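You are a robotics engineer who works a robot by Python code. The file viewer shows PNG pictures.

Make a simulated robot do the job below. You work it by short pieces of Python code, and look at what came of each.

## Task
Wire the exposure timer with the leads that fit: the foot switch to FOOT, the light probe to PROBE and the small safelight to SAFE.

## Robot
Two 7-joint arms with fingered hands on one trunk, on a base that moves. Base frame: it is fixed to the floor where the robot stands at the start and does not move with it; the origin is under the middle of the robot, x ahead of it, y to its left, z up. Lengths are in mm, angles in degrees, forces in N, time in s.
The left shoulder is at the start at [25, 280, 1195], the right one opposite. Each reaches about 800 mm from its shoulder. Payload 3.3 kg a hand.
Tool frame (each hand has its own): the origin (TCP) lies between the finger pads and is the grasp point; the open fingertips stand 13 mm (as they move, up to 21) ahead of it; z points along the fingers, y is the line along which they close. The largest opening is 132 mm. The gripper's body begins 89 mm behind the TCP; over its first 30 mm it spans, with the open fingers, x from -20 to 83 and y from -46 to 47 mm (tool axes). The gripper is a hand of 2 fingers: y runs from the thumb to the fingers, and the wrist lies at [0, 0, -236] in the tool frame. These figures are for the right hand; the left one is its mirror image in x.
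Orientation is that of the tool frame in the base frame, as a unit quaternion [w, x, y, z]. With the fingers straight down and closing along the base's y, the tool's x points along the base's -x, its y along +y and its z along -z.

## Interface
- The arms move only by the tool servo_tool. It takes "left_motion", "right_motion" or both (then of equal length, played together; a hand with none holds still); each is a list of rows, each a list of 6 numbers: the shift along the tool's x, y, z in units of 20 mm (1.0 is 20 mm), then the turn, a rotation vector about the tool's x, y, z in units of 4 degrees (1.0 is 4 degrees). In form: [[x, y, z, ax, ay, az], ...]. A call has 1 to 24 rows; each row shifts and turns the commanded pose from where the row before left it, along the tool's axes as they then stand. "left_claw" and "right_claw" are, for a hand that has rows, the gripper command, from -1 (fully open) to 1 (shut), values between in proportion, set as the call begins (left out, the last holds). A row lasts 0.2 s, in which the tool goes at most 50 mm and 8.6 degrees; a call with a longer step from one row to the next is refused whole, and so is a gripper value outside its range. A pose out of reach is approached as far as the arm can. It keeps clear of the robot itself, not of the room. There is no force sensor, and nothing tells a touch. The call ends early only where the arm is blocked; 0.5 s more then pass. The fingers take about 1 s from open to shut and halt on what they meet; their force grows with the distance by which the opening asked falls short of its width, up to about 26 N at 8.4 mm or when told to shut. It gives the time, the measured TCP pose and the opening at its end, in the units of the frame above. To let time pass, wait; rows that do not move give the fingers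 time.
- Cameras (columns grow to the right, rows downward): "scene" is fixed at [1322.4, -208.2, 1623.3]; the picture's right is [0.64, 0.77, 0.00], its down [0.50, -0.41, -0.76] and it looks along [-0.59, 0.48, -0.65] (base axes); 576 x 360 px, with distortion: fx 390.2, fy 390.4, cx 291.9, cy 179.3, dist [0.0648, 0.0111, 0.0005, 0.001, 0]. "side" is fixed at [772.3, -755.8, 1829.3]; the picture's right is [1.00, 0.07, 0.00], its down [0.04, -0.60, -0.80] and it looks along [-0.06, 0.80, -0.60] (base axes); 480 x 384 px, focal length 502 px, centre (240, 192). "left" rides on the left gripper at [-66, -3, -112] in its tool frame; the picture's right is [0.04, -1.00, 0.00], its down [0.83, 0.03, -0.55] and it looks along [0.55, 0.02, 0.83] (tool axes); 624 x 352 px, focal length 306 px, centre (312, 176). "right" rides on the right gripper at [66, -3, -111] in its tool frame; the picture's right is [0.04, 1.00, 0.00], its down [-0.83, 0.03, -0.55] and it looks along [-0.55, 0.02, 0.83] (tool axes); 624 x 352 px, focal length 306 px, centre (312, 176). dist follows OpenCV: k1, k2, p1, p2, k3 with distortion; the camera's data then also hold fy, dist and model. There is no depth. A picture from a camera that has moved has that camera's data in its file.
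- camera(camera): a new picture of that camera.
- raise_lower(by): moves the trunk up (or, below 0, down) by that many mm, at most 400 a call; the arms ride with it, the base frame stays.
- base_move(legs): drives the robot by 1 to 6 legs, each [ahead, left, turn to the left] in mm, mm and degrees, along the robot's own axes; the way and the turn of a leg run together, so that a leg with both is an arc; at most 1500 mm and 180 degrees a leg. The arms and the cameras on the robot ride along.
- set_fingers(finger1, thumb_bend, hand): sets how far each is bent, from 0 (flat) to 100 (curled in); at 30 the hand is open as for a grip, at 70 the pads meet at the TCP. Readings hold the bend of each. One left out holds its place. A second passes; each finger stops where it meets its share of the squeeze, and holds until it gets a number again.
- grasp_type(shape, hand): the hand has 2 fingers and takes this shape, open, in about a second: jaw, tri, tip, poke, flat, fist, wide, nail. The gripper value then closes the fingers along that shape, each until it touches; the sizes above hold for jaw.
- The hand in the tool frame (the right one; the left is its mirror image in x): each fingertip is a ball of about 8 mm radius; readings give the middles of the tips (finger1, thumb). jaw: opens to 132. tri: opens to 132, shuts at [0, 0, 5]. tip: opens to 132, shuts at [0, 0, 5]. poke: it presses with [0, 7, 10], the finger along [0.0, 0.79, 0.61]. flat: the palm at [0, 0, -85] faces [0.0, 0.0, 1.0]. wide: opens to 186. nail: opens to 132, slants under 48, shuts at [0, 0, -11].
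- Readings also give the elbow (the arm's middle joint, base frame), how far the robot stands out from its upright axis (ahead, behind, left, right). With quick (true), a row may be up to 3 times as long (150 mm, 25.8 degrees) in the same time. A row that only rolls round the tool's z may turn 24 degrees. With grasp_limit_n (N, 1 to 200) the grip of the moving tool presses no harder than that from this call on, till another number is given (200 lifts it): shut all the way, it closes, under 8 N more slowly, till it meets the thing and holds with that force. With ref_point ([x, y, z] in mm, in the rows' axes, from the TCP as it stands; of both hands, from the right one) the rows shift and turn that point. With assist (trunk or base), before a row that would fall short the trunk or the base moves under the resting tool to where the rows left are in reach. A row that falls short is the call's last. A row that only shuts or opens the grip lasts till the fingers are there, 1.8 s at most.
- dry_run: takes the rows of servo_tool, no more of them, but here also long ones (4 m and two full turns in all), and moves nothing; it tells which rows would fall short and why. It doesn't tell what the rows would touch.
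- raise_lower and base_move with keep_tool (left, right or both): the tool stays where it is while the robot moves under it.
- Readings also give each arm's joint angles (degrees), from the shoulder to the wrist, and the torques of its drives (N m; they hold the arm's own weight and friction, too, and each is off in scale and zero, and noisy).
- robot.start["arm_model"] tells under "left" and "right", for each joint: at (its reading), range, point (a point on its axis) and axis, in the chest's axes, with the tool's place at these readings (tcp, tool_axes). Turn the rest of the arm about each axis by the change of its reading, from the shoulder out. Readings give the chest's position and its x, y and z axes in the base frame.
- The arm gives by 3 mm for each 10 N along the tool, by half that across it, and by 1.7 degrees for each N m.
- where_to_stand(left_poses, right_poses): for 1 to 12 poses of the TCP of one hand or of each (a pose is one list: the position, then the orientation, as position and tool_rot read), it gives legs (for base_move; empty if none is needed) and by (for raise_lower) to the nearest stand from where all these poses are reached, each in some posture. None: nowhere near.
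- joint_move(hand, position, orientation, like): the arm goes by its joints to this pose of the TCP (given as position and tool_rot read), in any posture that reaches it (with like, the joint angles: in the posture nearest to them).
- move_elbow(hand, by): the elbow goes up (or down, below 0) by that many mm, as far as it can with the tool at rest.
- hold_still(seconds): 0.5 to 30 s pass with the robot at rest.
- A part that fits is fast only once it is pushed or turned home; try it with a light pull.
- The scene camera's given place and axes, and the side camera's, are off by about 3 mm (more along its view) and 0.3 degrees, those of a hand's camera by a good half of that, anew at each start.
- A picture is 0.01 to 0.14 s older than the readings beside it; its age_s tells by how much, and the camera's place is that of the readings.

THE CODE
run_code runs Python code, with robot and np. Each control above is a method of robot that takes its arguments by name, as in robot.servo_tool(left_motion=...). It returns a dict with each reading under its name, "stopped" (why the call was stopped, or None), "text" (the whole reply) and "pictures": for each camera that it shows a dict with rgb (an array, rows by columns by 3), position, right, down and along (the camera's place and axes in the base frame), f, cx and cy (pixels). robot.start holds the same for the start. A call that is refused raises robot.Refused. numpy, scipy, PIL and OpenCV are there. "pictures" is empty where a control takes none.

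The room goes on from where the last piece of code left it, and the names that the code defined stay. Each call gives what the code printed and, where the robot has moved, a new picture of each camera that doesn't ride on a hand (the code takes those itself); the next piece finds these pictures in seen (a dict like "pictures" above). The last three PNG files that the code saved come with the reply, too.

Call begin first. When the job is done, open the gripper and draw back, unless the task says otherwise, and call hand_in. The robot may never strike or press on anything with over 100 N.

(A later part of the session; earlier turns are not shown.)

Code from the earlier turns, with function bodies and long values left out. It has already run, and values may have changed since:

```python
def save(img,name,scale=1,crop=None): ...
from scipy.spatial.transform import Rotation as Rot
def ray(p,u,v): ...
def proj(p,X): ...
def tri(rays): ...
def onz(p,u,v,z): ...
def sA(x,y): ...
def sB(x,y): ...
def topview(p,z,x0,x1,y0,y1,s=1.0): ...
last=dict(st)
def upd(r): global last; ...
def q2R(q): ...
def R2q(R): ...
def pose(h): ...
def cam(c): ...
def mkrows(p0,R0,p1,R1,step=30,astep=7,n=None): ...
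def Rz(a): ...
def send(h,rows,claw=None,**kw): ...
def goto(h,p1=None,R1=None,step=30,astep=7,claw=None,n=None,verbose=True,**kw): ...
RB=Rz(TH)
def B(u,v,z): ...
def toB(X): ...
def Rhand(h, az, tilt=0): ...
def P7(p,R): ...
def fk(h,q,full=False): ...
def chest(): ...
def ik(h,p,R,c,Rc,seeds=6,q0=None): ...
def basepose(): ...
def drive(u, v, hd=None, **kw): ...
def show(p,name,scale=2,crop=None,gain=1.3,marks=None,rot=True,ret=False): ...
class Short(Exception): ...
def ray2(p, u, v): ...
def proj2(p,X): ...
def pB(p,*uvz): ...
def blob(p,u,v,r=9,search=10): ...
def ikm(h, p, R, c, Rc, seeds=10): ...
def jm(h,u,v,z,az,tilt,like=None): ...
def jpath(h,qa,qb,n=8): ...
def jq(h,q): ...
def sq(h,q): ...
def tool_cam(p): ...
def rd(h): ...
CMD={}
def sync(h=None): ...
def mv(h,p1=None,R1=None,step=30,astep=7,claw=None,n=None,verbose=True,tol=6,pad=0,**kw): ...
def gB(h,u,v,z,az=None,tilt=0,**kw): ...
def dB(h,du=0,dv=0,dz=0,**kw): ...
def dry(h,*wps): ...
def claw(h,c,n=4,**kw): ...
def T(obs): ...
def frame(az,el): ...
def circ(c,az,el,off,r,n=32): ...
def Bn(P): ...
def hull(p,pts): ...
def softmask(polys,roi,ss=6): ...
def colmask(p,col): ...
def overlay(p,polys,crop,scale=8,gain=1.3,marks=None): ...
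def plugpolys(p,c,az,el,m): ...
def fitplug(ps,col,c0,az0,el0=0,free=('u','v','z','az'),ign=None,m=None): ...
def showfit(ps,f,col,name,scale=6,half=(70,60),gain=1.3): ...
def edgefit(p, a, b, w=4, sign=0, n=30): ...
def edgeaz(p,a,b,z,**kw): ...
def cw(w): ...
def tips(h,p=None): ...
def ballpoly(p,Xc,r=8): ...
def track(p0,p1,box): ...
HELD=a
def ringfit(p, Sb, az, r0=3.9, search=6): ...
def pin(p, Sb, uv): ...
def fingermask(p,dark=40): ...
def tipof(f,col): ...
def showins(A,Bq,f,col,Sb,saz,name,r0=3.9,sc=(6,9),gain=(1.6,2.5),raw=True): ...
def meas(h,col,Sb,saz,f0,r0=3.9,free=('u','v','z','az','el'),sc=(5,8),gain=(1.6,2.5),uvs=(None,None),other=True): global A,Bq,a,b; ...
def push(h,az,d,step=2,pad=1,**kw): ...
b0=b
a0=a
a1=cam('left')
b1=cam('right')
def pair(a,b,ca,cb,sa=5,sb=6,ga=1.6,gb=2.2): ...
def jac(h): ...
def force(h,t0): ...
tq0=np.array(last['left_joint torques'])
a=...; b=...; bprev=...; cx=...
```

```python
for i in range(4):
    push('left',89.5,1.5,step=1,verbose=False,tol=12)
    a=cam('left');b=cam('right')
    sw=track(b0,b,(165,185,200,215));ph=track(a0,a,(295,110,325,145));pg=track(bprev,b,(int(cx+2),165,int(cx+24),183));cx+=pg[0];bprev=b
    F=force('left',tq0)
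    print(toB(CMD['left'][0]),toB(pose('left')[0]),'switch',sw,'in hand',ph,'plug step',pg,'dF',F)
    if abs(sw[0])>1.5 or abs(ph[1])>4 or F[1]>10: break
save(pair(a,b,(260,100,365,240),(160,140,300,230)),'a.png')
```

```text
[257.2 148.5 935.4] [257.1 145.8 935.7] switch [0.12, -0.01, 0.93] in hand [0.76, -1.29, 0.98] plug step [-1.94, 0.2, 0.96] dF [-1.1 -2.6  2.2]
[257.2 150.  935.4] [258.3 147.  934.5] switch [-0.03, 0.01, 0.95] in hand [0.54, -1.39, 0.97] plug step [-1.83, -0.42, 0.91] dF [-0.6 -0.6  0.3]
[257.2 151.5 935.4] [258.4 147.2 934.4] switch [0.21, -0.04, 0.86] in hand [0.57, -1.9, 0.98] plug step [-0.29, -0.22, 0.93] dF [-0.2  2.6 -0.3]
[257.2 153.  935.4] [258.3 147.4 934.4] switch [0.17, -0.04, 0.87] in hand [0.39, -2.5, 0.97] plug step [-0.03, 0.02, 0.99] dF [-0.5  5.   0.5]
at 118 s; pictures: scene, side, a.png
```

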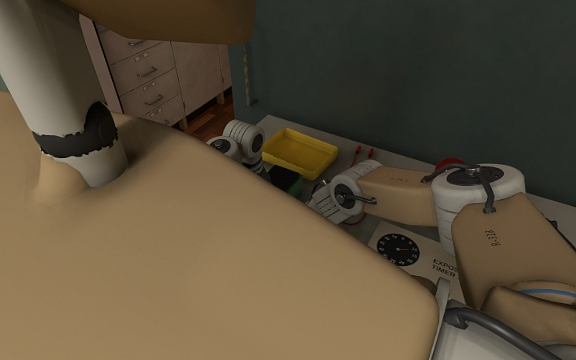

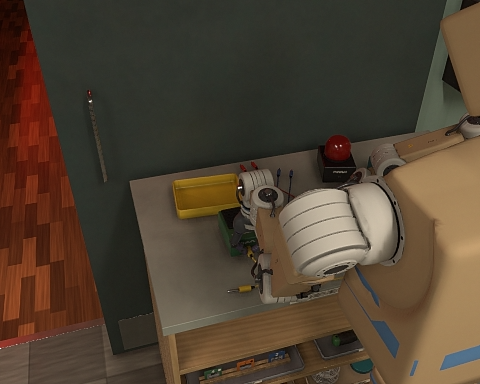

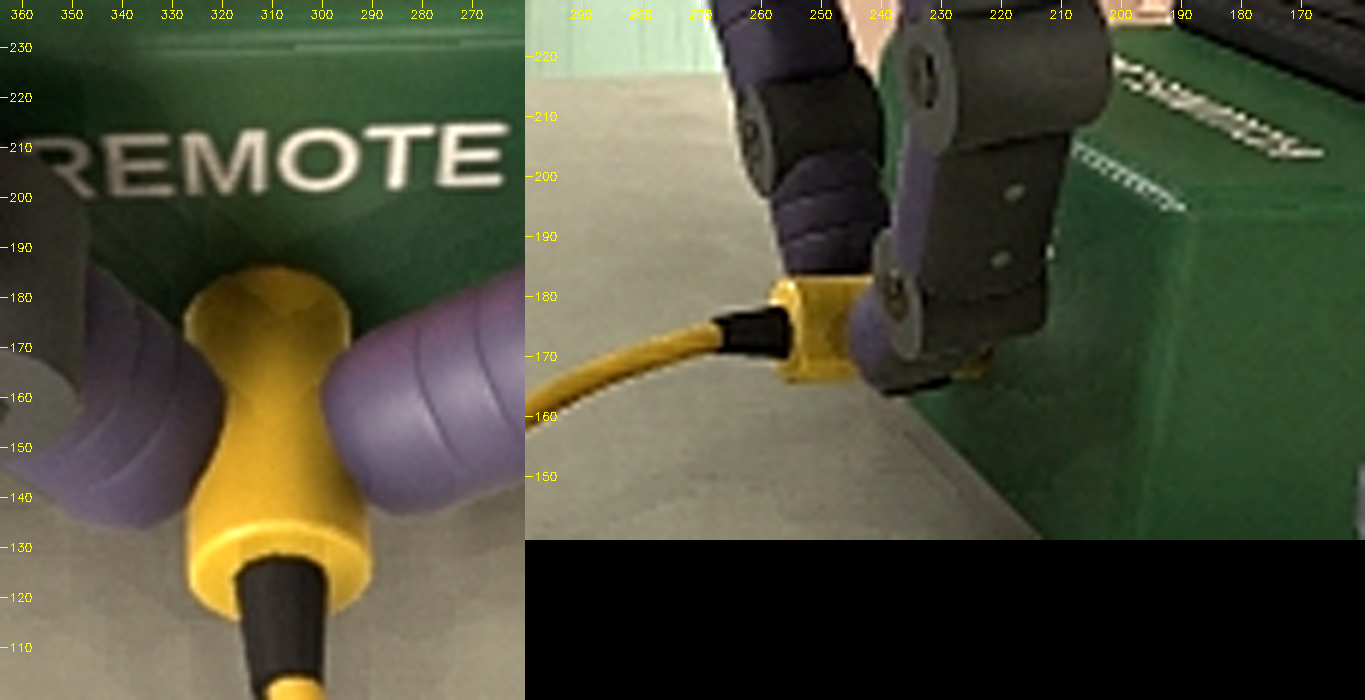

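```python
bh=b
for d in(-4,-2,6):
    push('left',89.5,d,step=1,verbose=False,tol=12)
    b=cam('right');print(toB(CMD['left'][0]),toB(pose('left')[0]),'plug',track(bh,b,(int(cx+2),165,int(cx+24),183)),'dF',force('left',tq0))
push('left',89.5,-4,step=1,verbose=False,tol=12)
claw('left',cw(30))
dB('left',0,-8,45,step=10,pad=1)
a=cam('left');b=cam('right');print('plug',track(bh,b,(int(cx+2),165,int(cx+24),183)))
save(pair(a,b,(260,60,365,200),(160,140,300,230)),'a.png')
show(b,'b.png',2)
```

```text
[257.2 149.  935.4] [258.4 147.  934.7] plug [0.53, 0.13, 0.94] dF [-0.1 -2.9  1.6]
[257.1 147.  935.4] [258.6 146.7 934.8] plug [0.81, 0.56, 0.89] dF [-0.5 -8.7  2.6]
[257.2 153.  935.4] [258.4 147.5 934.6] plug [-0.04, 0.1, 0.99] dF [-0.5  4.8 -0.2]
left w 29.1 [[0.1, 23.2, 5.0], [-0.3, -24.1, 5.5]] [61.0, 61.0]
left cmd [257.2 141.  980.4] err [ 0.6 -1.1 -1. ] ang [-0.1  0.  -0. ] w 29.1 [ 26.  -2. -12.  84.  11. -99. -89.]
plug [0.58, 0.25, 0.91]
at 126 s; pictures: scene, side, a.png, b.png
```

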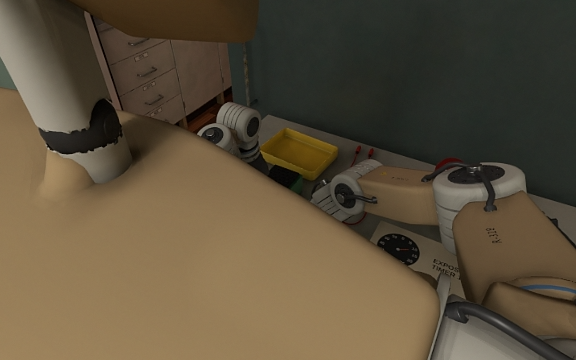

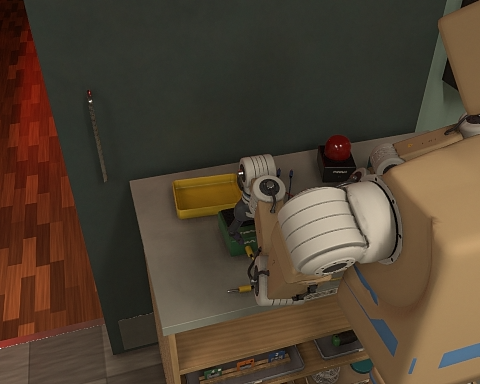

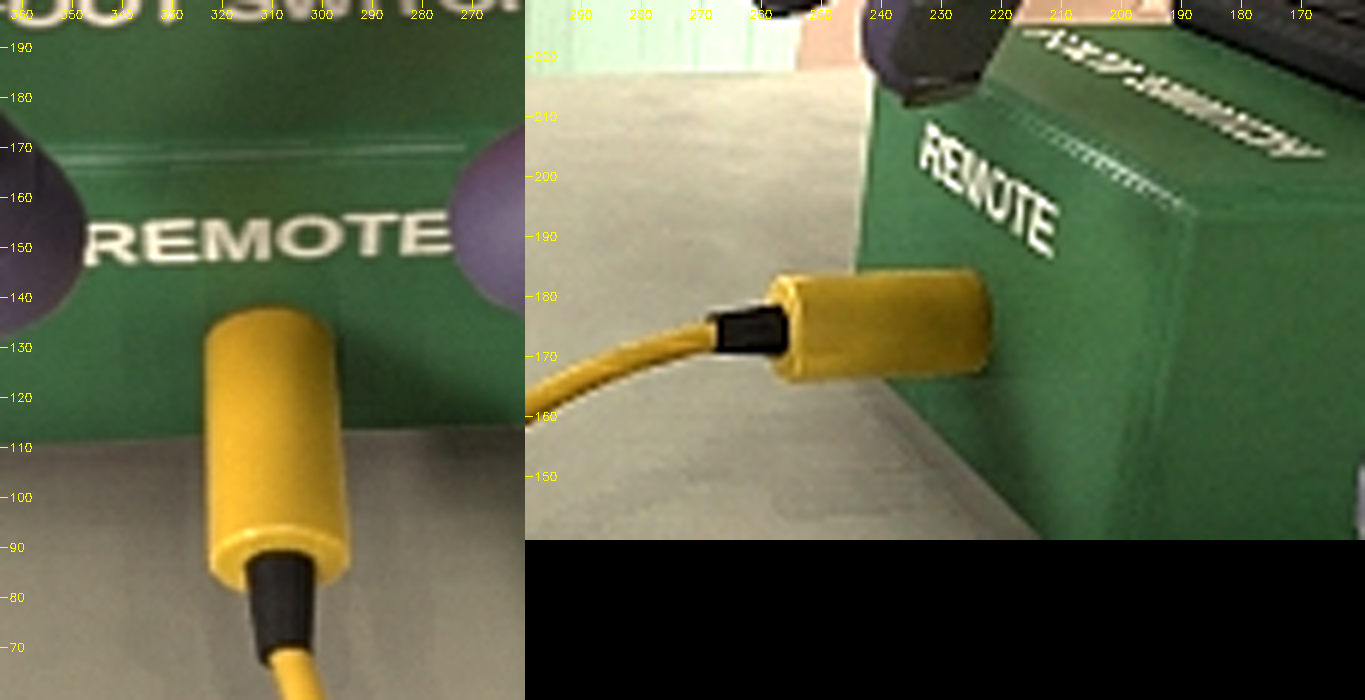

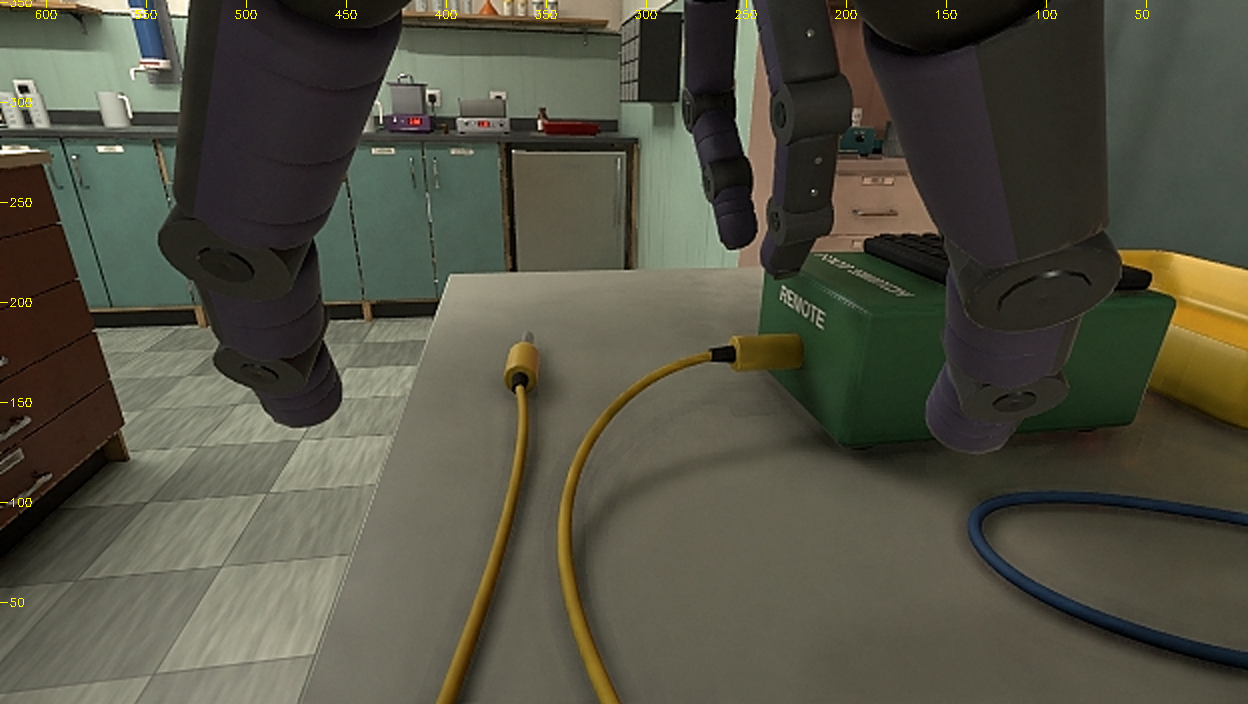

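```python
gB('left',250,90,1000,90,15)
gB('right',450,40,1050,168,35)
c,Rc=chest()
for du in(150,220,280):
  cc=c+RB@[du,0,0]
  print(du)
  for h,tgt,az,tl,q0 in(('left',(214,46,916),175,10,[28,5,-34,75,48,-100,-24]),('left',(400,40,1040),130,15,[28,5,-34,75,28,-100,-54]),('left',(582,20,935),90,10,[28,-10,-34,75,10,-100,-70]),('left',(582,70,935),90,10,[28,-10,-34,75,10,-100,-70]),('right',(700,-10,965),165,35,[74,-7,-114,62,-28,0,-8])):
    o=ik(h,B(*tgt),Rhand(h,az,tl),cc,Rc,1,q0);print('  ',h,tgt,round(o[0][0]),o[0][1].round())
```

```text
left cmd [ 250.   90. 1000.] err [ 0.7 -3.4  1.3] ang [ 0.1  0.1 -0.1] w 29.1 [  15.    5.  -18.  106.   17. -104.  -88.]
right cmd [ 450.   40. 1050.] err [ 2.   1.  -2.2] ang [-0.2  0.1 -0.1] w 131.9 [  86.   15. -110.   99.  -34.   -9.    1.]
150
   left (214, 46, 916) 0 [ 13.  11.   7.  86.  -3. -97. -11.]
   left (400, 40, 1040) 15 [  13.    9.  -24.  117.    0. -115.  -27.]
   left (582, 20, 935) 0 [ 16.  -7. -35.  87. -26. -96. -29.]
   left (582, 70, 935) 0 [ 26. -10. -30.  73. -34. -91. -25.]
   right (700, -10, 965) 0 [ 49.  36. -81. 106. -45. -24. -29.]
220
   left (214, 46, 916) 0 [ 16.  14.  18.  78. -10. -94. -16.]
   left (400, 40, 1040) 9 [  10.   10.  -10.  119.    0. -115.  -41.]
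   left (582, 20, 935) 0 [  9.  -3. -24.  97. -24. -98. -42.]
   left (582, 70, 935) 0 [ 18.  -6. -19.  84. -34. -94. -37.]
   right (700, -10, 965) 0 [ 49.  23. -80. 100. -47. -29. -26.]
280
   left (214, 46, 916) 0 [ 20.  20.  25.  68. -20. -89. -15.]
   left (400, 40, 1040) 3 [  10.   10.    2.  118.    0. -115.  -53.]
   left (582, 20, 935) 0 [  4.  -2. -13. 103. -23. -98. -54.]
   left (582, 70, 935) 0 [ 14.  -4.  -8.  90. -34. -96. -48.]
   right (700, -10, 965) 0 [ 47.  11. -78.  91. -49. -33. -27.]
at 129 s; pictures: scene, side
```

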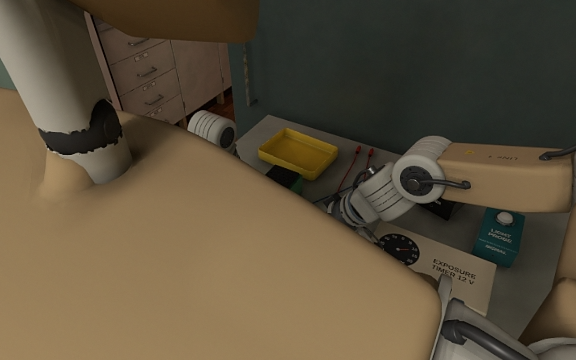

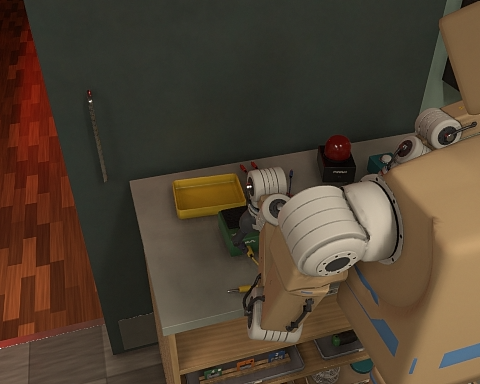

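```python
drive(690,-340);sync()
gB('right',740,0,1050,165,35)
claw('left',cw(26))
gB('left',260,60,990,140,12)
gB('left',216,46,945,175.3,10,pad=2)
a=cam('left')
fa=fitplug([a],'y',(212,46,905),175.3,free=('u','v','az'),ign=[fingermask(a)]);print(fa)
showfit([a],fa,'y','a.png',5,(110,80))
```

```text
base [ 690.2 -337.4   90. ] [463.0, 312.0, 351.0, 390.0]
right cmd [ 740.   -0. 1050.] err [-0.1 -0.8  0.6] ang [ 0.  -0.   0.3] w 131.9 [  86.   31. -112.  118.  -33.  -17.   -0.]
left w 26.3 [[-0.3, 20.5, 5.5], [-0.1, -21.9, 4.6]] [62.0, 62.0]
left cmd [260.  60. 990.] err [-0.9 -0.5 -1.1] ang [ 0.4 -0.4  0. ] w 26.6 [  13.   17.    0.  100.   28. -106.  -69.]
left cmd [216.  46. 945.] err [ 0.2 -1.1 -1.2] ang [-0.   0.1  0.3] w 26.6 [  16.   18.    1.   84.   38. -102.  -47.]
{'u': 213.34, 'v': 47.63, 'z': 905.0, 'az': 174.89, 'el': 0.0, 'r': 7.55, 'L': 28.0}
at 137 s; pictures: scene, side, a.png
```

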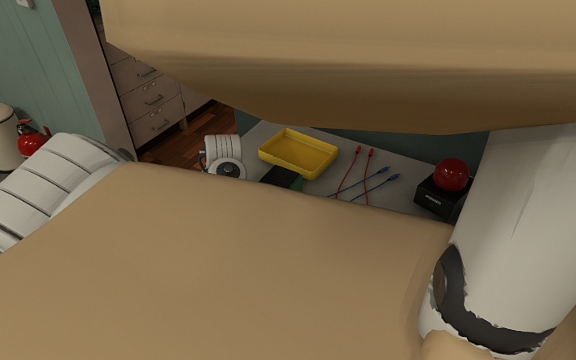

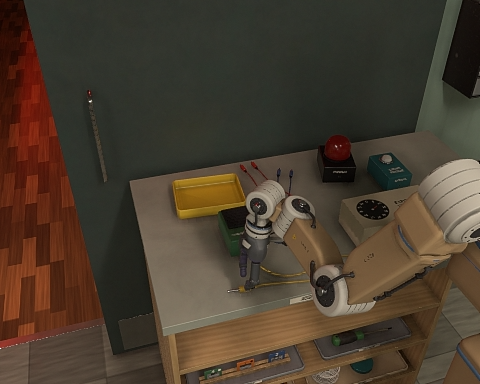

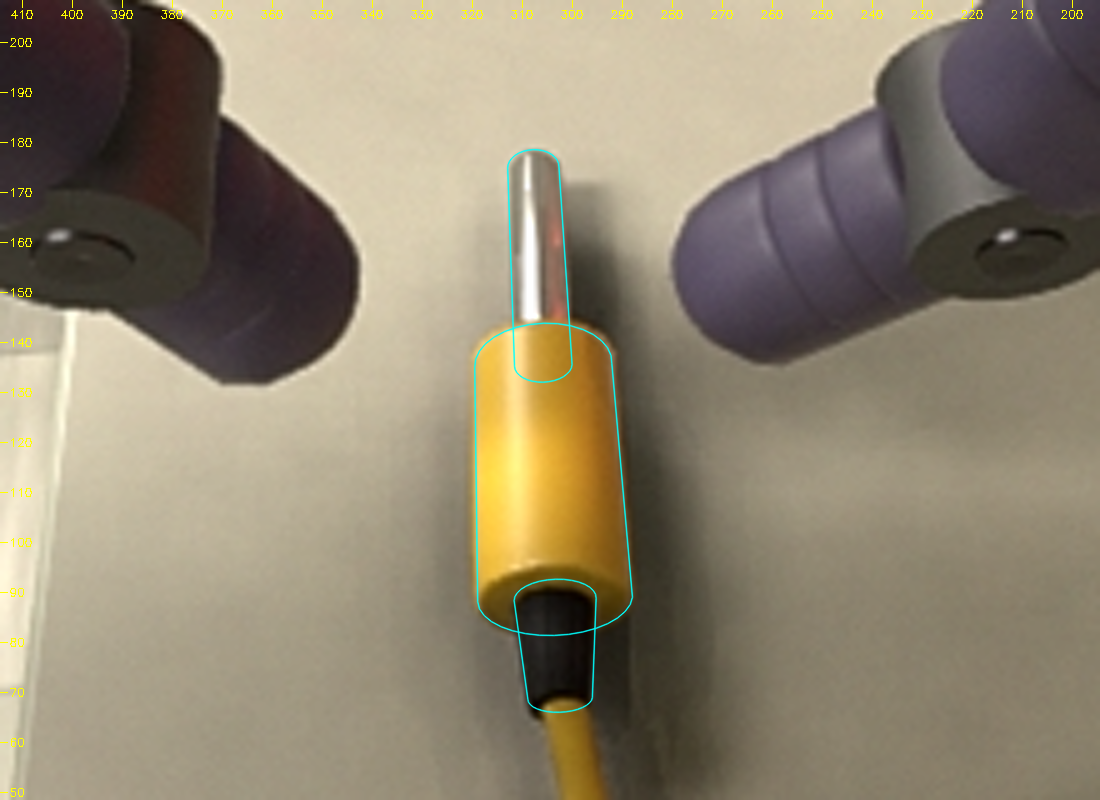

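```python
gB('left',217.4,49.5,920,175,10,step=8,pad=2)
a=cam('left');print(track(HELD,a,(298,105,324,145)))
show(a,'a.png',5,(230,90,400,230))
```

```text
left cmd [217.4  49.5 920. ] err [-1.  -1.  -1.9] ang [-0.  -0.   0.5] w 26.6 [ 17.  15.   4.  78.  37. -96. -48.]
[-19.67, 17.86, 0.72]
at 138 s; pictures: scene, side, a.png
```

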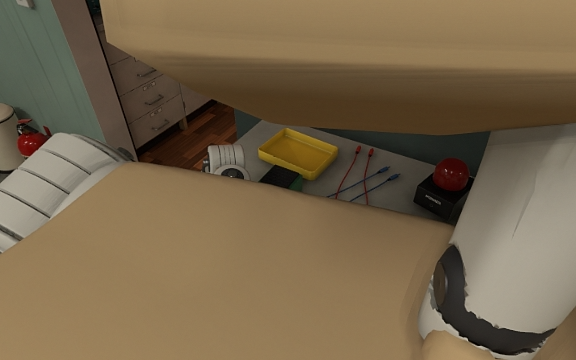

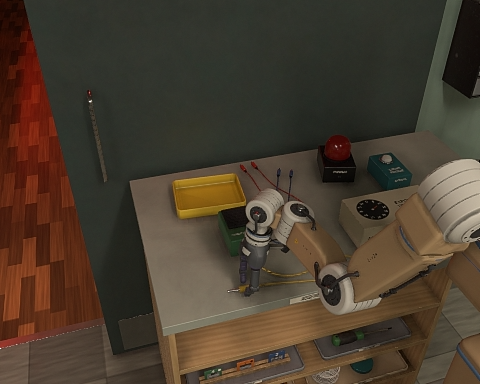

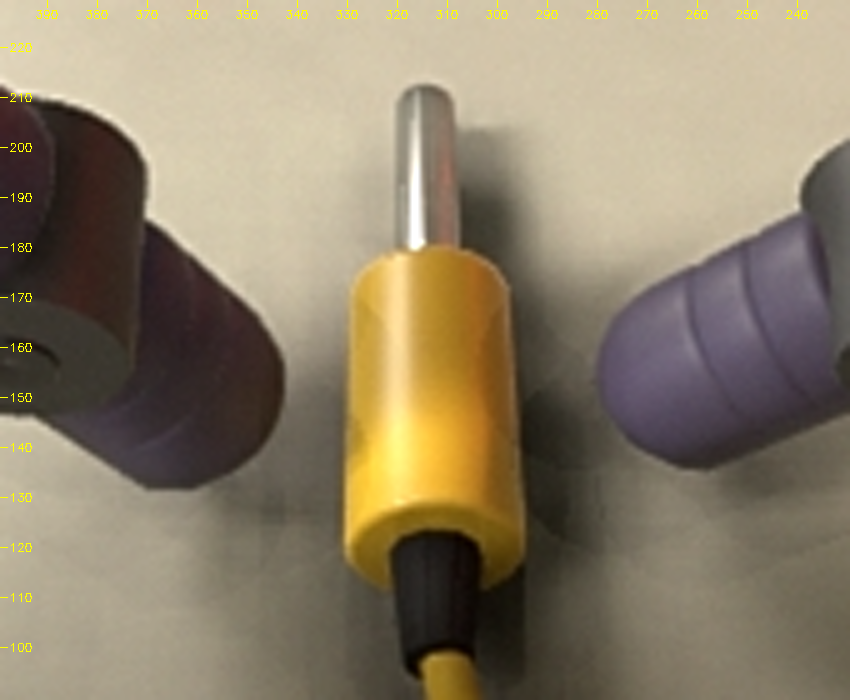

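```python
dB('left',1.3,-0.7,-3.3,step=2,pad=1)
claw('left',1,n=3,grasp_limit_n=10)
claw('left',1,n=3,grasp_limit_n=200)
dB('left',0,0,24,step=8,pad=2)
a=cam('left');print(track(HELD,a,(298,105,324,145)))
save(np.hstack([show(HELD,None,4,(250,90,370,230),ret=True),show(a,None,4,(250,90,370,230),ret=True)]),'a.png')
```

```text
left cmd [218.7  48.8 916.7] err [-0.8 -0.8 -0.2] ang [-0.   0.1  0.5] w 26.6 [ 17.  14.   4.  78.  37. -95. -48.]
left w 11.0 [[-0.4, 12.6, 4.4], [0.3, -13.9, 4.0]] [68.0, 67.0]
left w 10.9 [[-0.5, 12.1, 3.3], [-0.2, -11.1, 4.1]] [68.0, 67.0]
left cmd [218.7  48.8 940.7] err [-0.5  0.2  0.5] ang [-0.   0.1  0.5] w 0.0 [  17.   18.    1.   83.   37. -101.  -47.]
[-25.0, -7.63, 0.63]
at 143 s; pictures: scene, side, a.png
```

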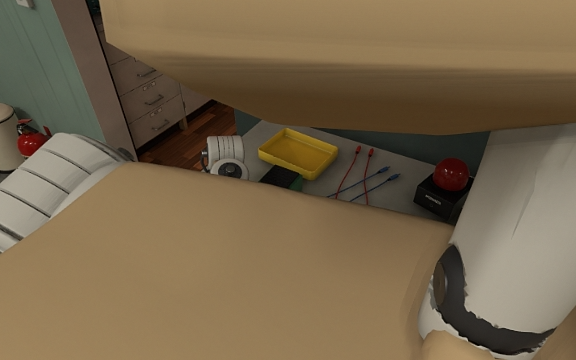

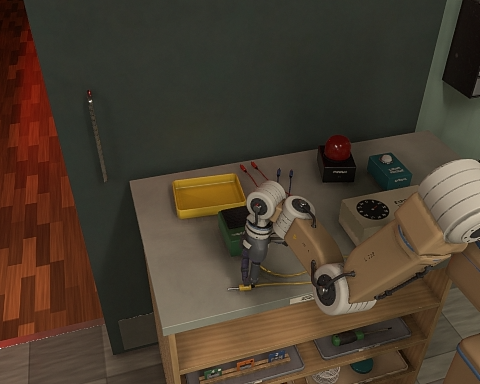

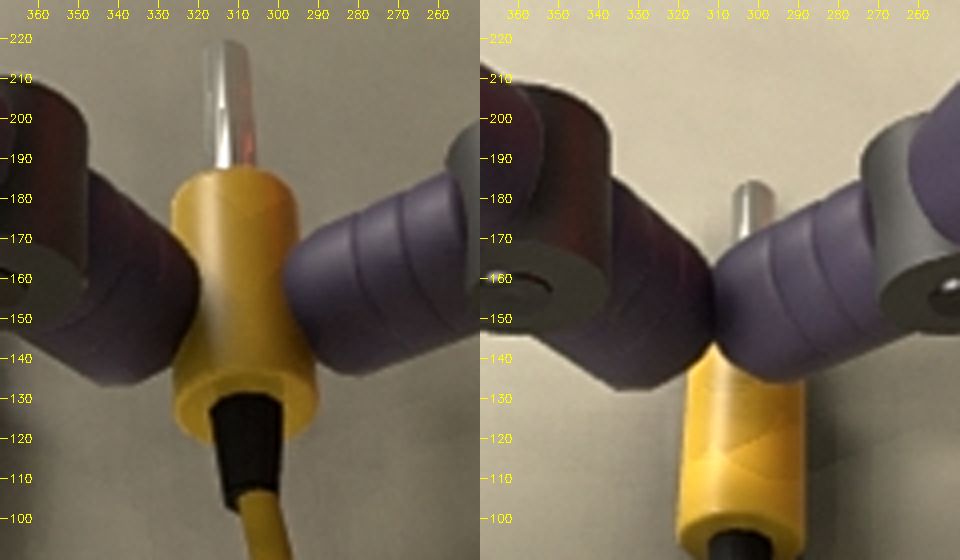

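```python
dB('left',0,0,25,pad=0)
upd(robot.grasp_type(shape='nail',hand='left'))
claw('left',cw(26))
gB('left',215,50,925,175,2,step=10,pad=2)
a=cam('left')
fa=fitplug([a],'y',(213,50,905),175.3,free=('u','v','az'),ign=[fingermask(a)]);print(fa)
showfit([a],fa,'y','a.png',5,(130,80))
```

```text
left cmd [218.7  48.8 965.7] err [-2.7 -0.5  0.1] ang [-0.   0.1  0.5] w 0.0 [  17.   20.   -1.   87.   37. -106.  -45.]
left w 25.4 [[0.4, 20.7, -10.2], [0.3, -21.0, -11.1]] [68.0, 52.0]
left cmd [215.  50. 925.] err [-1.4  0.4 -1. ] ang [ 0.1 -0.3  0.1] w 25.4 [ 21.  13.  14.  74.  33. -99. -56.]
{'u': 214.56, 'v': 52.09, 'z': 905.0, 'az': 170.33, 'el': 0.0, 'r': 7.55, 'L': 28.0}
at 149 s; pictures: scene, side, a.png
```

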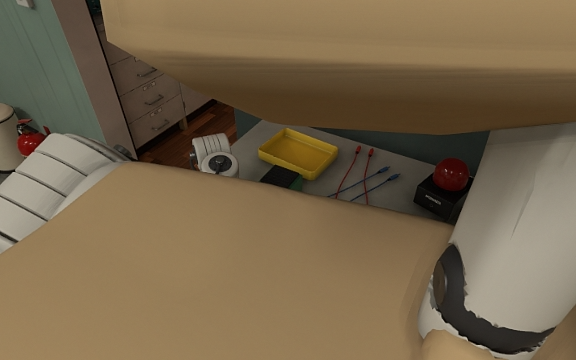

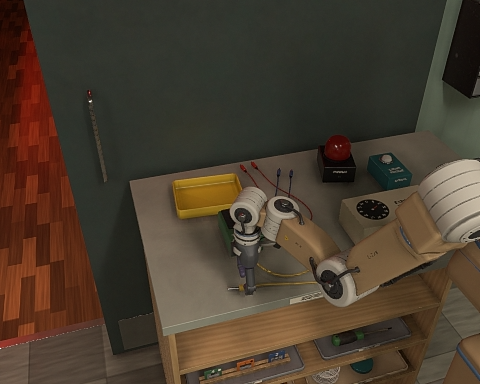

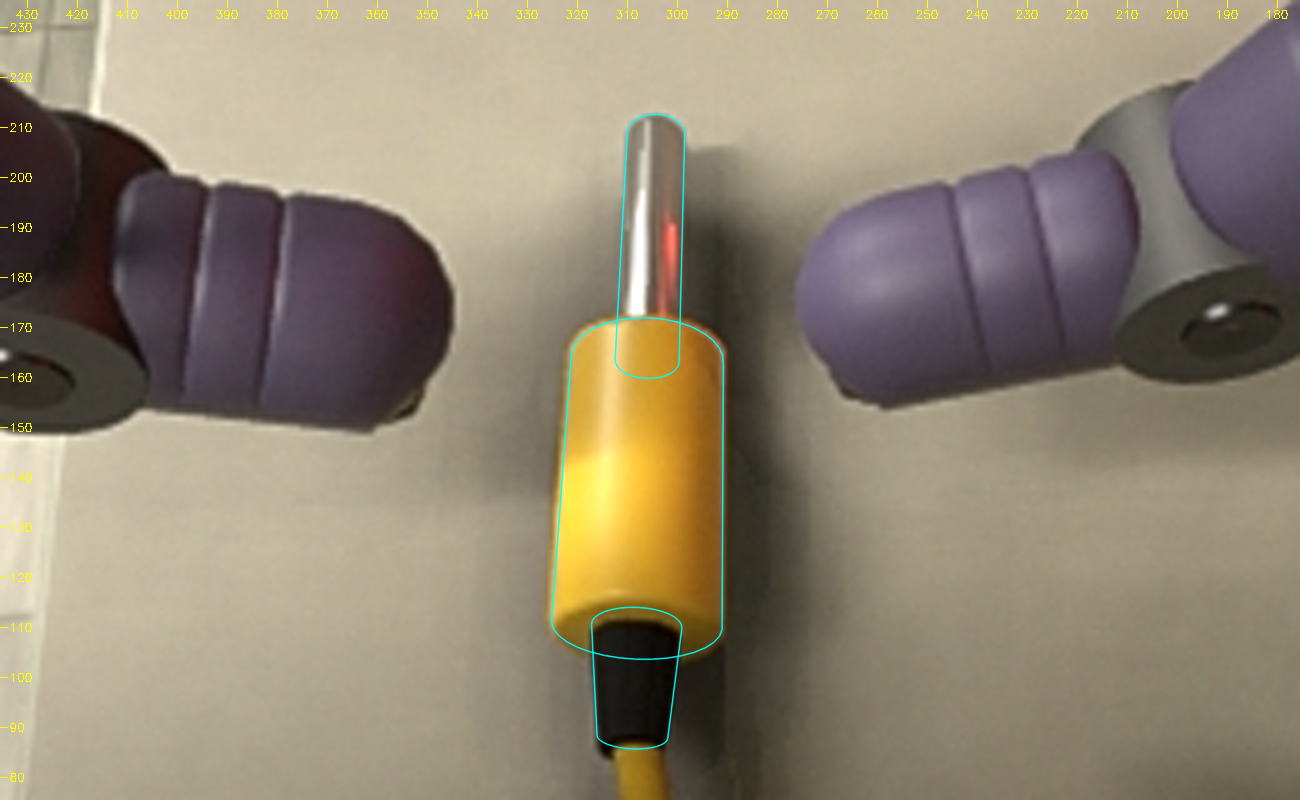

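```python
gB('left',218,53,904,170.3,2,step=6,pad=2)
a0=cam('left')
for i in range(6):
    dB('left',0,0,-1,pad=1,verbose=False)
    a=cam('left');print(toB(CMD['left'][0]),toB(pose('left')[0]),'plug in left',track(a0,a,(290,125,335,215)),last['left_fingertips'])
show(a,'a.png',5,(200,110,420,260))
```

```text
left cmd [218.  53. 904.] err [-0.4 -0.6  0.1] ang [ 0.  -0.3  0.3] w 25.4 [ 22.  11.  17.  71.  30. -94. -59.]
[218.  53. 903.] [217.9  53.8 903.2] plug in left [0.72, 0.56, 0.99] [[0.4, 20.7, -10.2], [0.3, -21.0, -11.1]]
[218.  53. 902.] [218.5  52.5 901.3] plug in left [0.39, 3.97, 0.99] [[0.4, 20.7, -10.2], [0.3, -21.0, -11.1]]
[218.  53. 901.] [218.2  53.6 899.8] plug in left [1.72, 3.61, 0.99] [[0.4, 20.7, -10.2], [0.3, -21.0, -11.1]]
[218.  53. 900.] [218.1  52.1 898.6] plug in left [0.91, 5.84, 0.99] [[0.4, 20.7, -10.2], [0.3, -21.0, -11.1]]
[218.  53. 899.] [218.1  52.3 898. ] plug in left [1.52, 6.6, 0.98] [[0.4, 20.7, -10.2], [0.3, -21.0, -11.1]]
[218.  53. 898.] [217.6  53.3 897.8] plug in left [2.29, 7.64, 0.98] [[0.4, 20.7, -10.2], [0.3, -21.0, -11.1]]
at 154 s; pictures: scene, side, a.png
```

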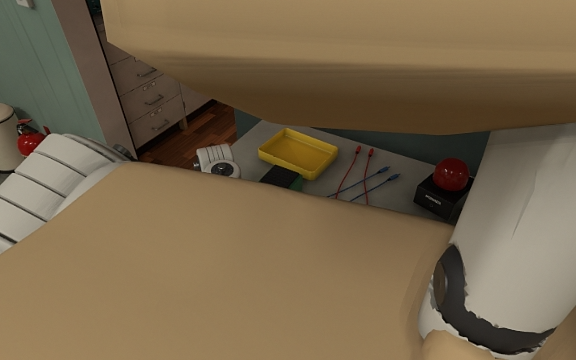

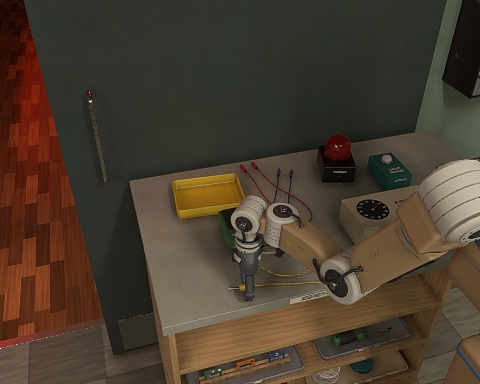

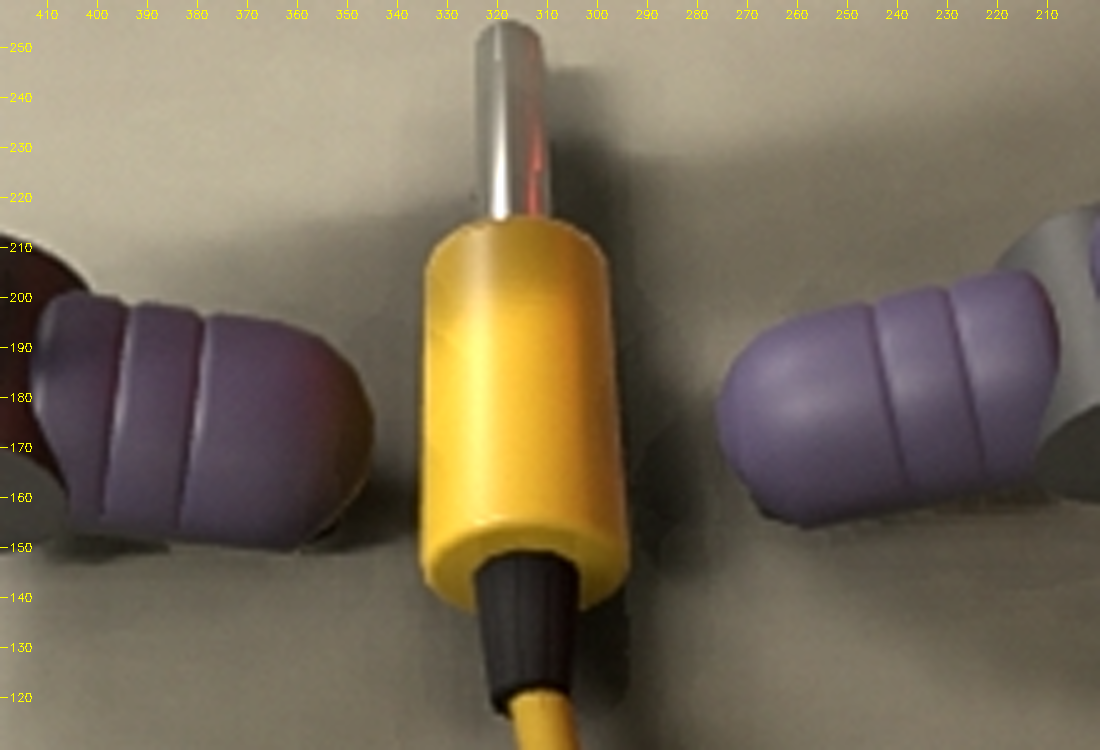

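```python
dB('left',0,0,2,verbose=False);dB('left',0.2,-1.6,0,verbose=False);dB('left',0,0,-1,verbose=False,pad=1)
for i in range(3):
    dB('left',0,0,-1,pad=1,verbose=False)
    a=cam('left');print(toB(CMD['left'][0]),toB(pose('left')[0]),'plug in left',track(a0,a,(290,125,335,215)),last['left_fingertips'])
dB('left',0,0,1,pad=1)
claw('left',1,n=3,grasp_limit_n=5)
a1=cam('left')
dB('left',0,0,10,step=5,pad=2);print(last['left_fingertips'])
a2=cam('left');print(track(a1,a2,(298,125,324,160)))
save(np.hstack([show(k,None,4,(250,110,370,265),ret=True,gain=1.1) for k in(a,a1,a2)]),'a.png')
```

```text
[218.2  51.4 898. ] [217.   51.6 896.8] plug in left [-2.74, 6.55, 0.98] [[0.4, 20.7, -10.2], [0.3, -21.0, -11.1]]
[218.2  51.4 897. ] [217.1  51.4 896.5] plug in left [-3.16, 7.79, 0.98] [[0.4, 20.7, -10.2], [0.3, -21.0, -11.1]]
[218.2  51.4 896. ] [216.9  52.5 896.8] plug in left [-2.4, 8.16, 0.98] [[0.4, 20.7, -10.2], [-0.6, -20.9, -11.8]]
left cmd [218.2  51.4 897. ] err [-0.9  1.5  0.2] ang [ 0.  -0.2  0.3] w 25.9 [ 22.  10.  17.  68.  33. -92. -62.]
left w 12.5 [[-0.3, 11.7, -11.0], [-0.2, -15.9, -12.4]] [73.0, 55.0]
left cmd [218.2  51.4 907. ] err [-0.4 -0.7 -1.1] ang [ 0.  -0.2  0.3] w 10.7 [ 22.  11.  16.  71.  34. -94. -62.]
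[[-0.3, 11.7, -11.0], [-0.4, -15.3, -12.5]]
[0.62, -0.16, 0.92]
at 160 s; pictures: scene, side, a.png
```

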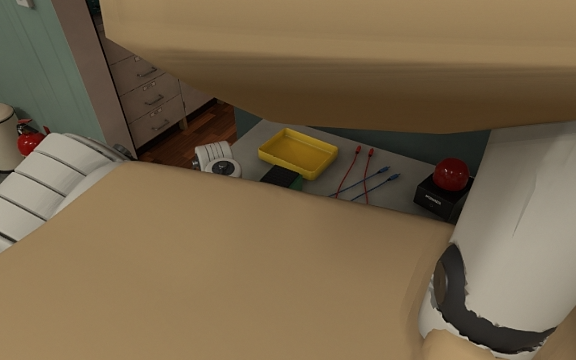

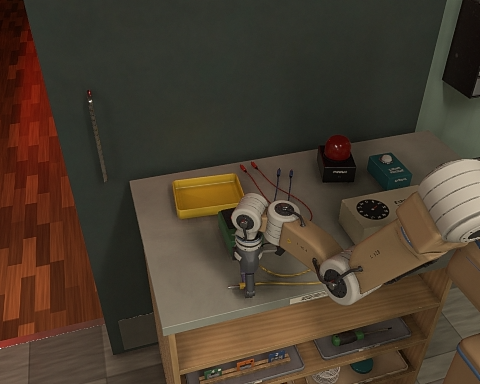

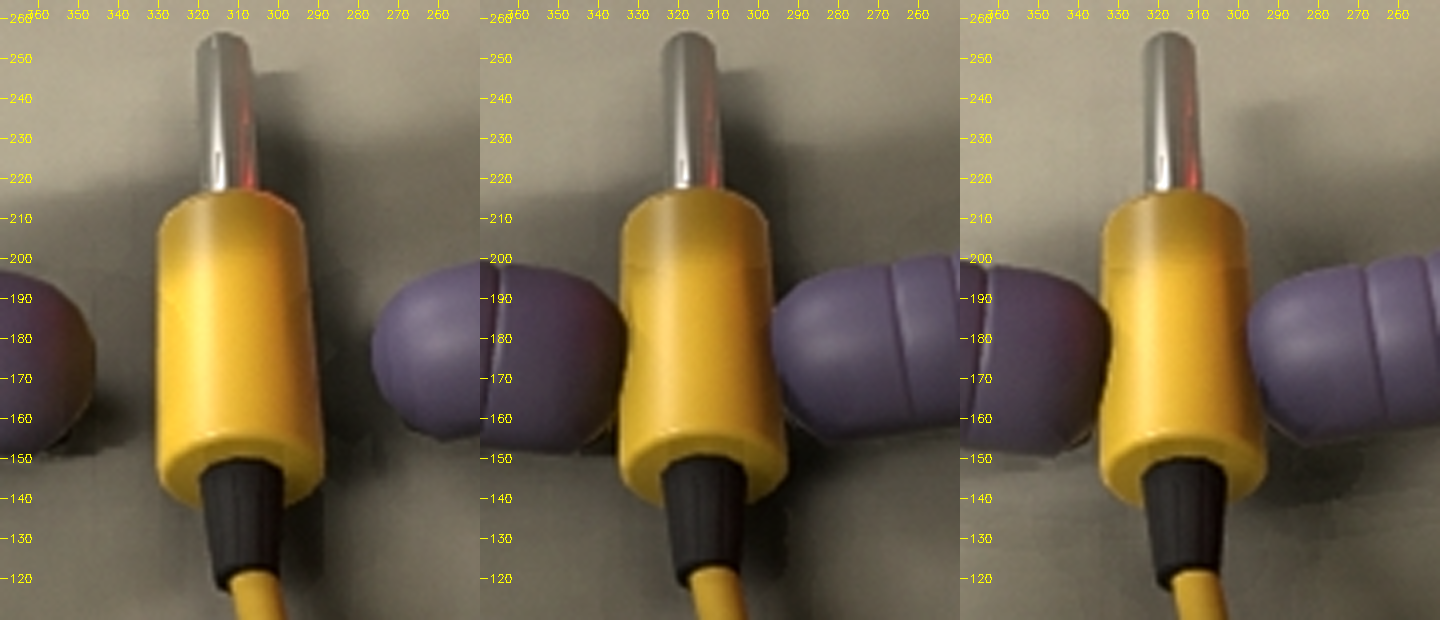

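```python
dB('left',0,0,-6,step=5,pad=1)
ims=[]
for g in(10,16,24):
    claw('left',1,n=6,grasp_limit_n=g)
    a=cam('left');print(g,track(a2,a,(298,125,324,160)),track(a2,a,(305,205,330,260)));ims.append(show(a,None,4,(250,110,370,265),ret=True,gain=1.1))
    if last['left_width']<5: break
upd(robot.hold_still(seconds=3));a=cam('left');print(track(a2,a,(298,125,324,160)),last['left_width'])
save(np.hstack(ims),'a.png')
```

```text
left cmd [218.2  51.4 901. ] err [-0.7 -0.4 -1.4] ang [ 0.  -0.3  0.3] w 10.7 [ 22.  10.  17.  70.  33. -93. -62.]
left w 9.3 [[-0.3, 11.7, -11.0], [-0.3, -14.1, -12.3]] [73.0, 56.0]
10 [-0.84, 0.01, 0.98] [-0.49, 0.14, 0.85]
left w 9.0 [[0.2, 11.0, -10.6], [-0.3, -14.1, -12.3]] [73.0, 56.0]
16 [-0.77, 0.55, 0.98] [-0.39, 0.66, 0.87]
left w 8.2 [[0.2, 11.0, -10.6], [-0.3, -14.1, -12.3]] [73.0, 57.0]
24 [-1.18, 0.72, 0.98] [-0.88, 0.6, 0.93]
[-1.17, 0.72, 0.98] 8.2
at 167 s; pictures: scene, side, a.png
```

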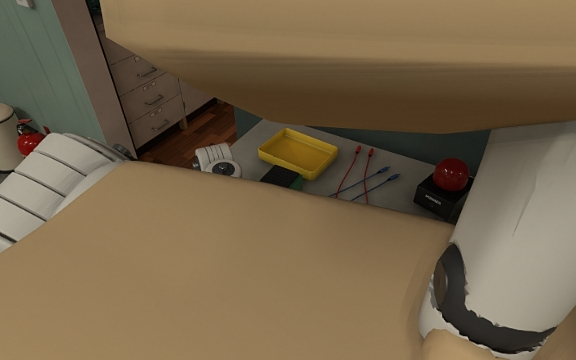

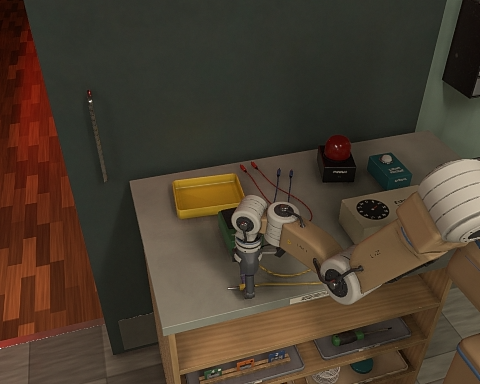

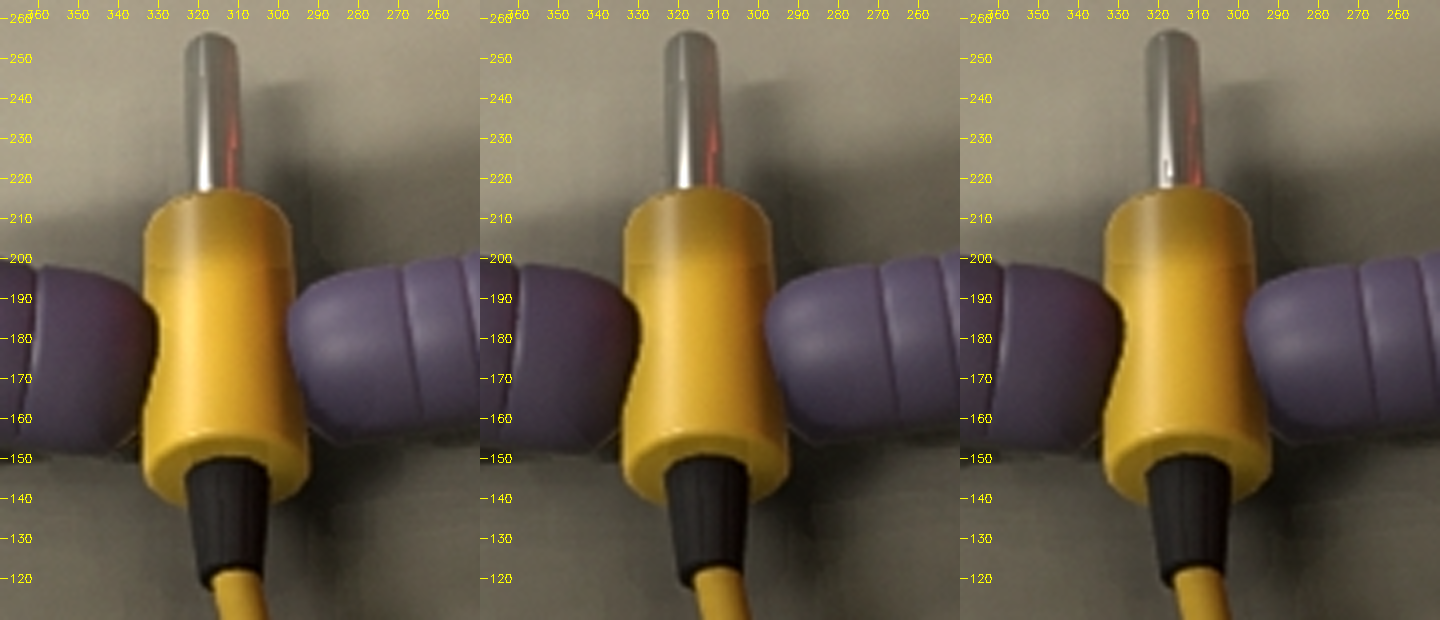

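```python
HELD=a
gB('left',220,52,950,170.3,4,step=8)
gB('left',300,50,1000,150,15,step=15,astep=4)
gB('left',420,40,1005,115,18,step=15,astep=4,pad=1)
a=cam('left');b=cam('right');print(track(HELD,a,(298,125,324,160)),track(HELD,a,(305,205,330,260)))
save(np.vstack([show(a,None,1.6,ret=True,gain=1.1),show(b,None,1.6,ret=True)]),'a.png')
```

```text
left cmd [220.  52. 950.] err [ 0.6 -2.8 -1.5] ang [ 0.2 -0.1  0.3] w 8.2 [  19.   15.    8.   81.   36. -104.  -57.]
left cmd [ 300.   50. 1000.] err [-0.4  0.4  0.1] ang [ 0.1 -0.2  0. ] w 8.2 [  14.   24.  -18.  106.   34. -112.  -48.]
left cmd [ 420.   40. 1005.] err [ 1.  -1.4 -0.9] ang [0.3 0.2 0.1] w 8.1 [  10.   20.  -30.  118.   24. -108.  -56.]
[0.5, 0.55, 0.81] [-6.9, -25.0, 0.37]
at 174 s; pictures: scene, side, a.png
```

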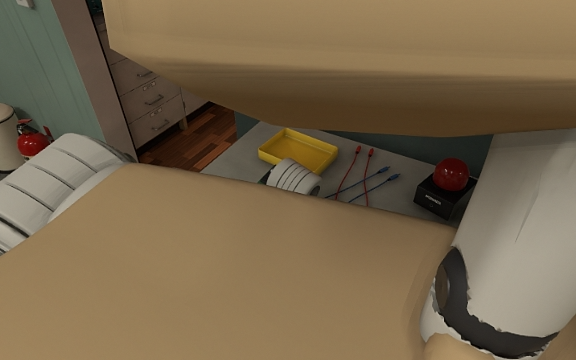

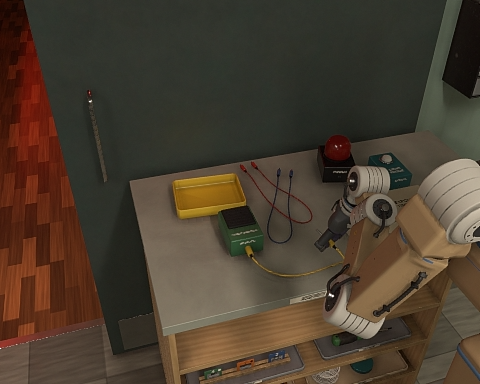

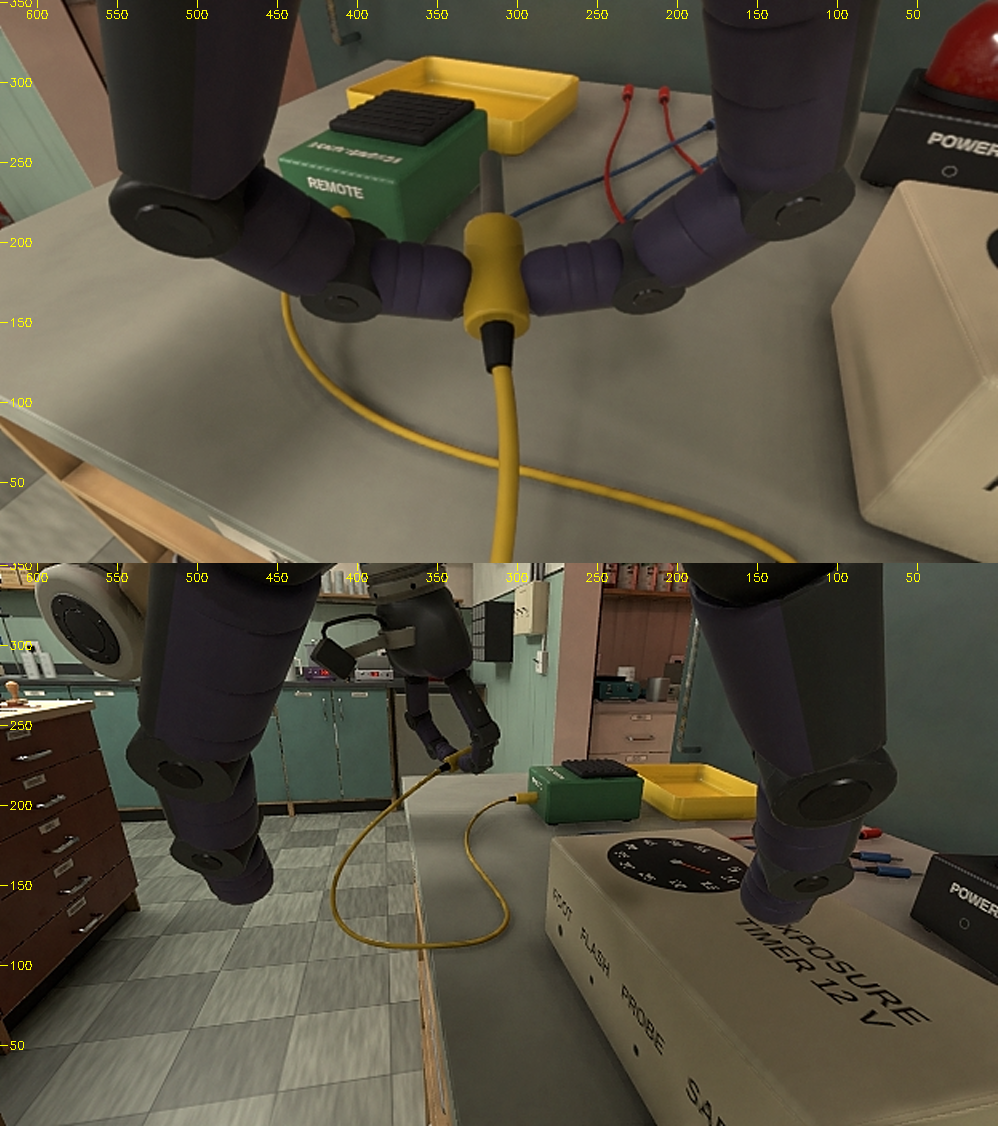

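```python
gB('left',520,20,1000,89.65,15,step=15,astep=4)
gB('left',582,10,990,89.65,12,step=15,astep=4)
gB('left',582,15,935,89.65,2,step=10,astep=3,pad=2)
a=cam('left');b=cam('right');print(track(HELD,a,(298,125,324,160)))
save(np.vstack([show(a,None,1.6,ret=True,gain=1.1),show(b,None,1.6,ret=True)]),'a.png')
```

```text
left cmd [ 520.   20. 1000.] err [-0.1 -0.2 -1.3] ang [-0.1  0.   0.4] w 8.1 [  11.   11.  -38.  117.   20. -108.  -71.]
left cmd [582.  10. 990.] err [-0.4  0.7 -1.3] ang [0.2 0.1 0.4] w 7.8 [  16.    5.  -46.  109.   18. -108.  -62.]
left cmd [582.  15. 935.] err [-0.7  0.9 -1.7] ang [0.1 0.  0.2] w 7.8 [  14.   -4.  -35.   91.   18. -104.  -72.]
[0.72, 0.02, 0.88]
at 180 s; pictures: scene, side, a.png
```

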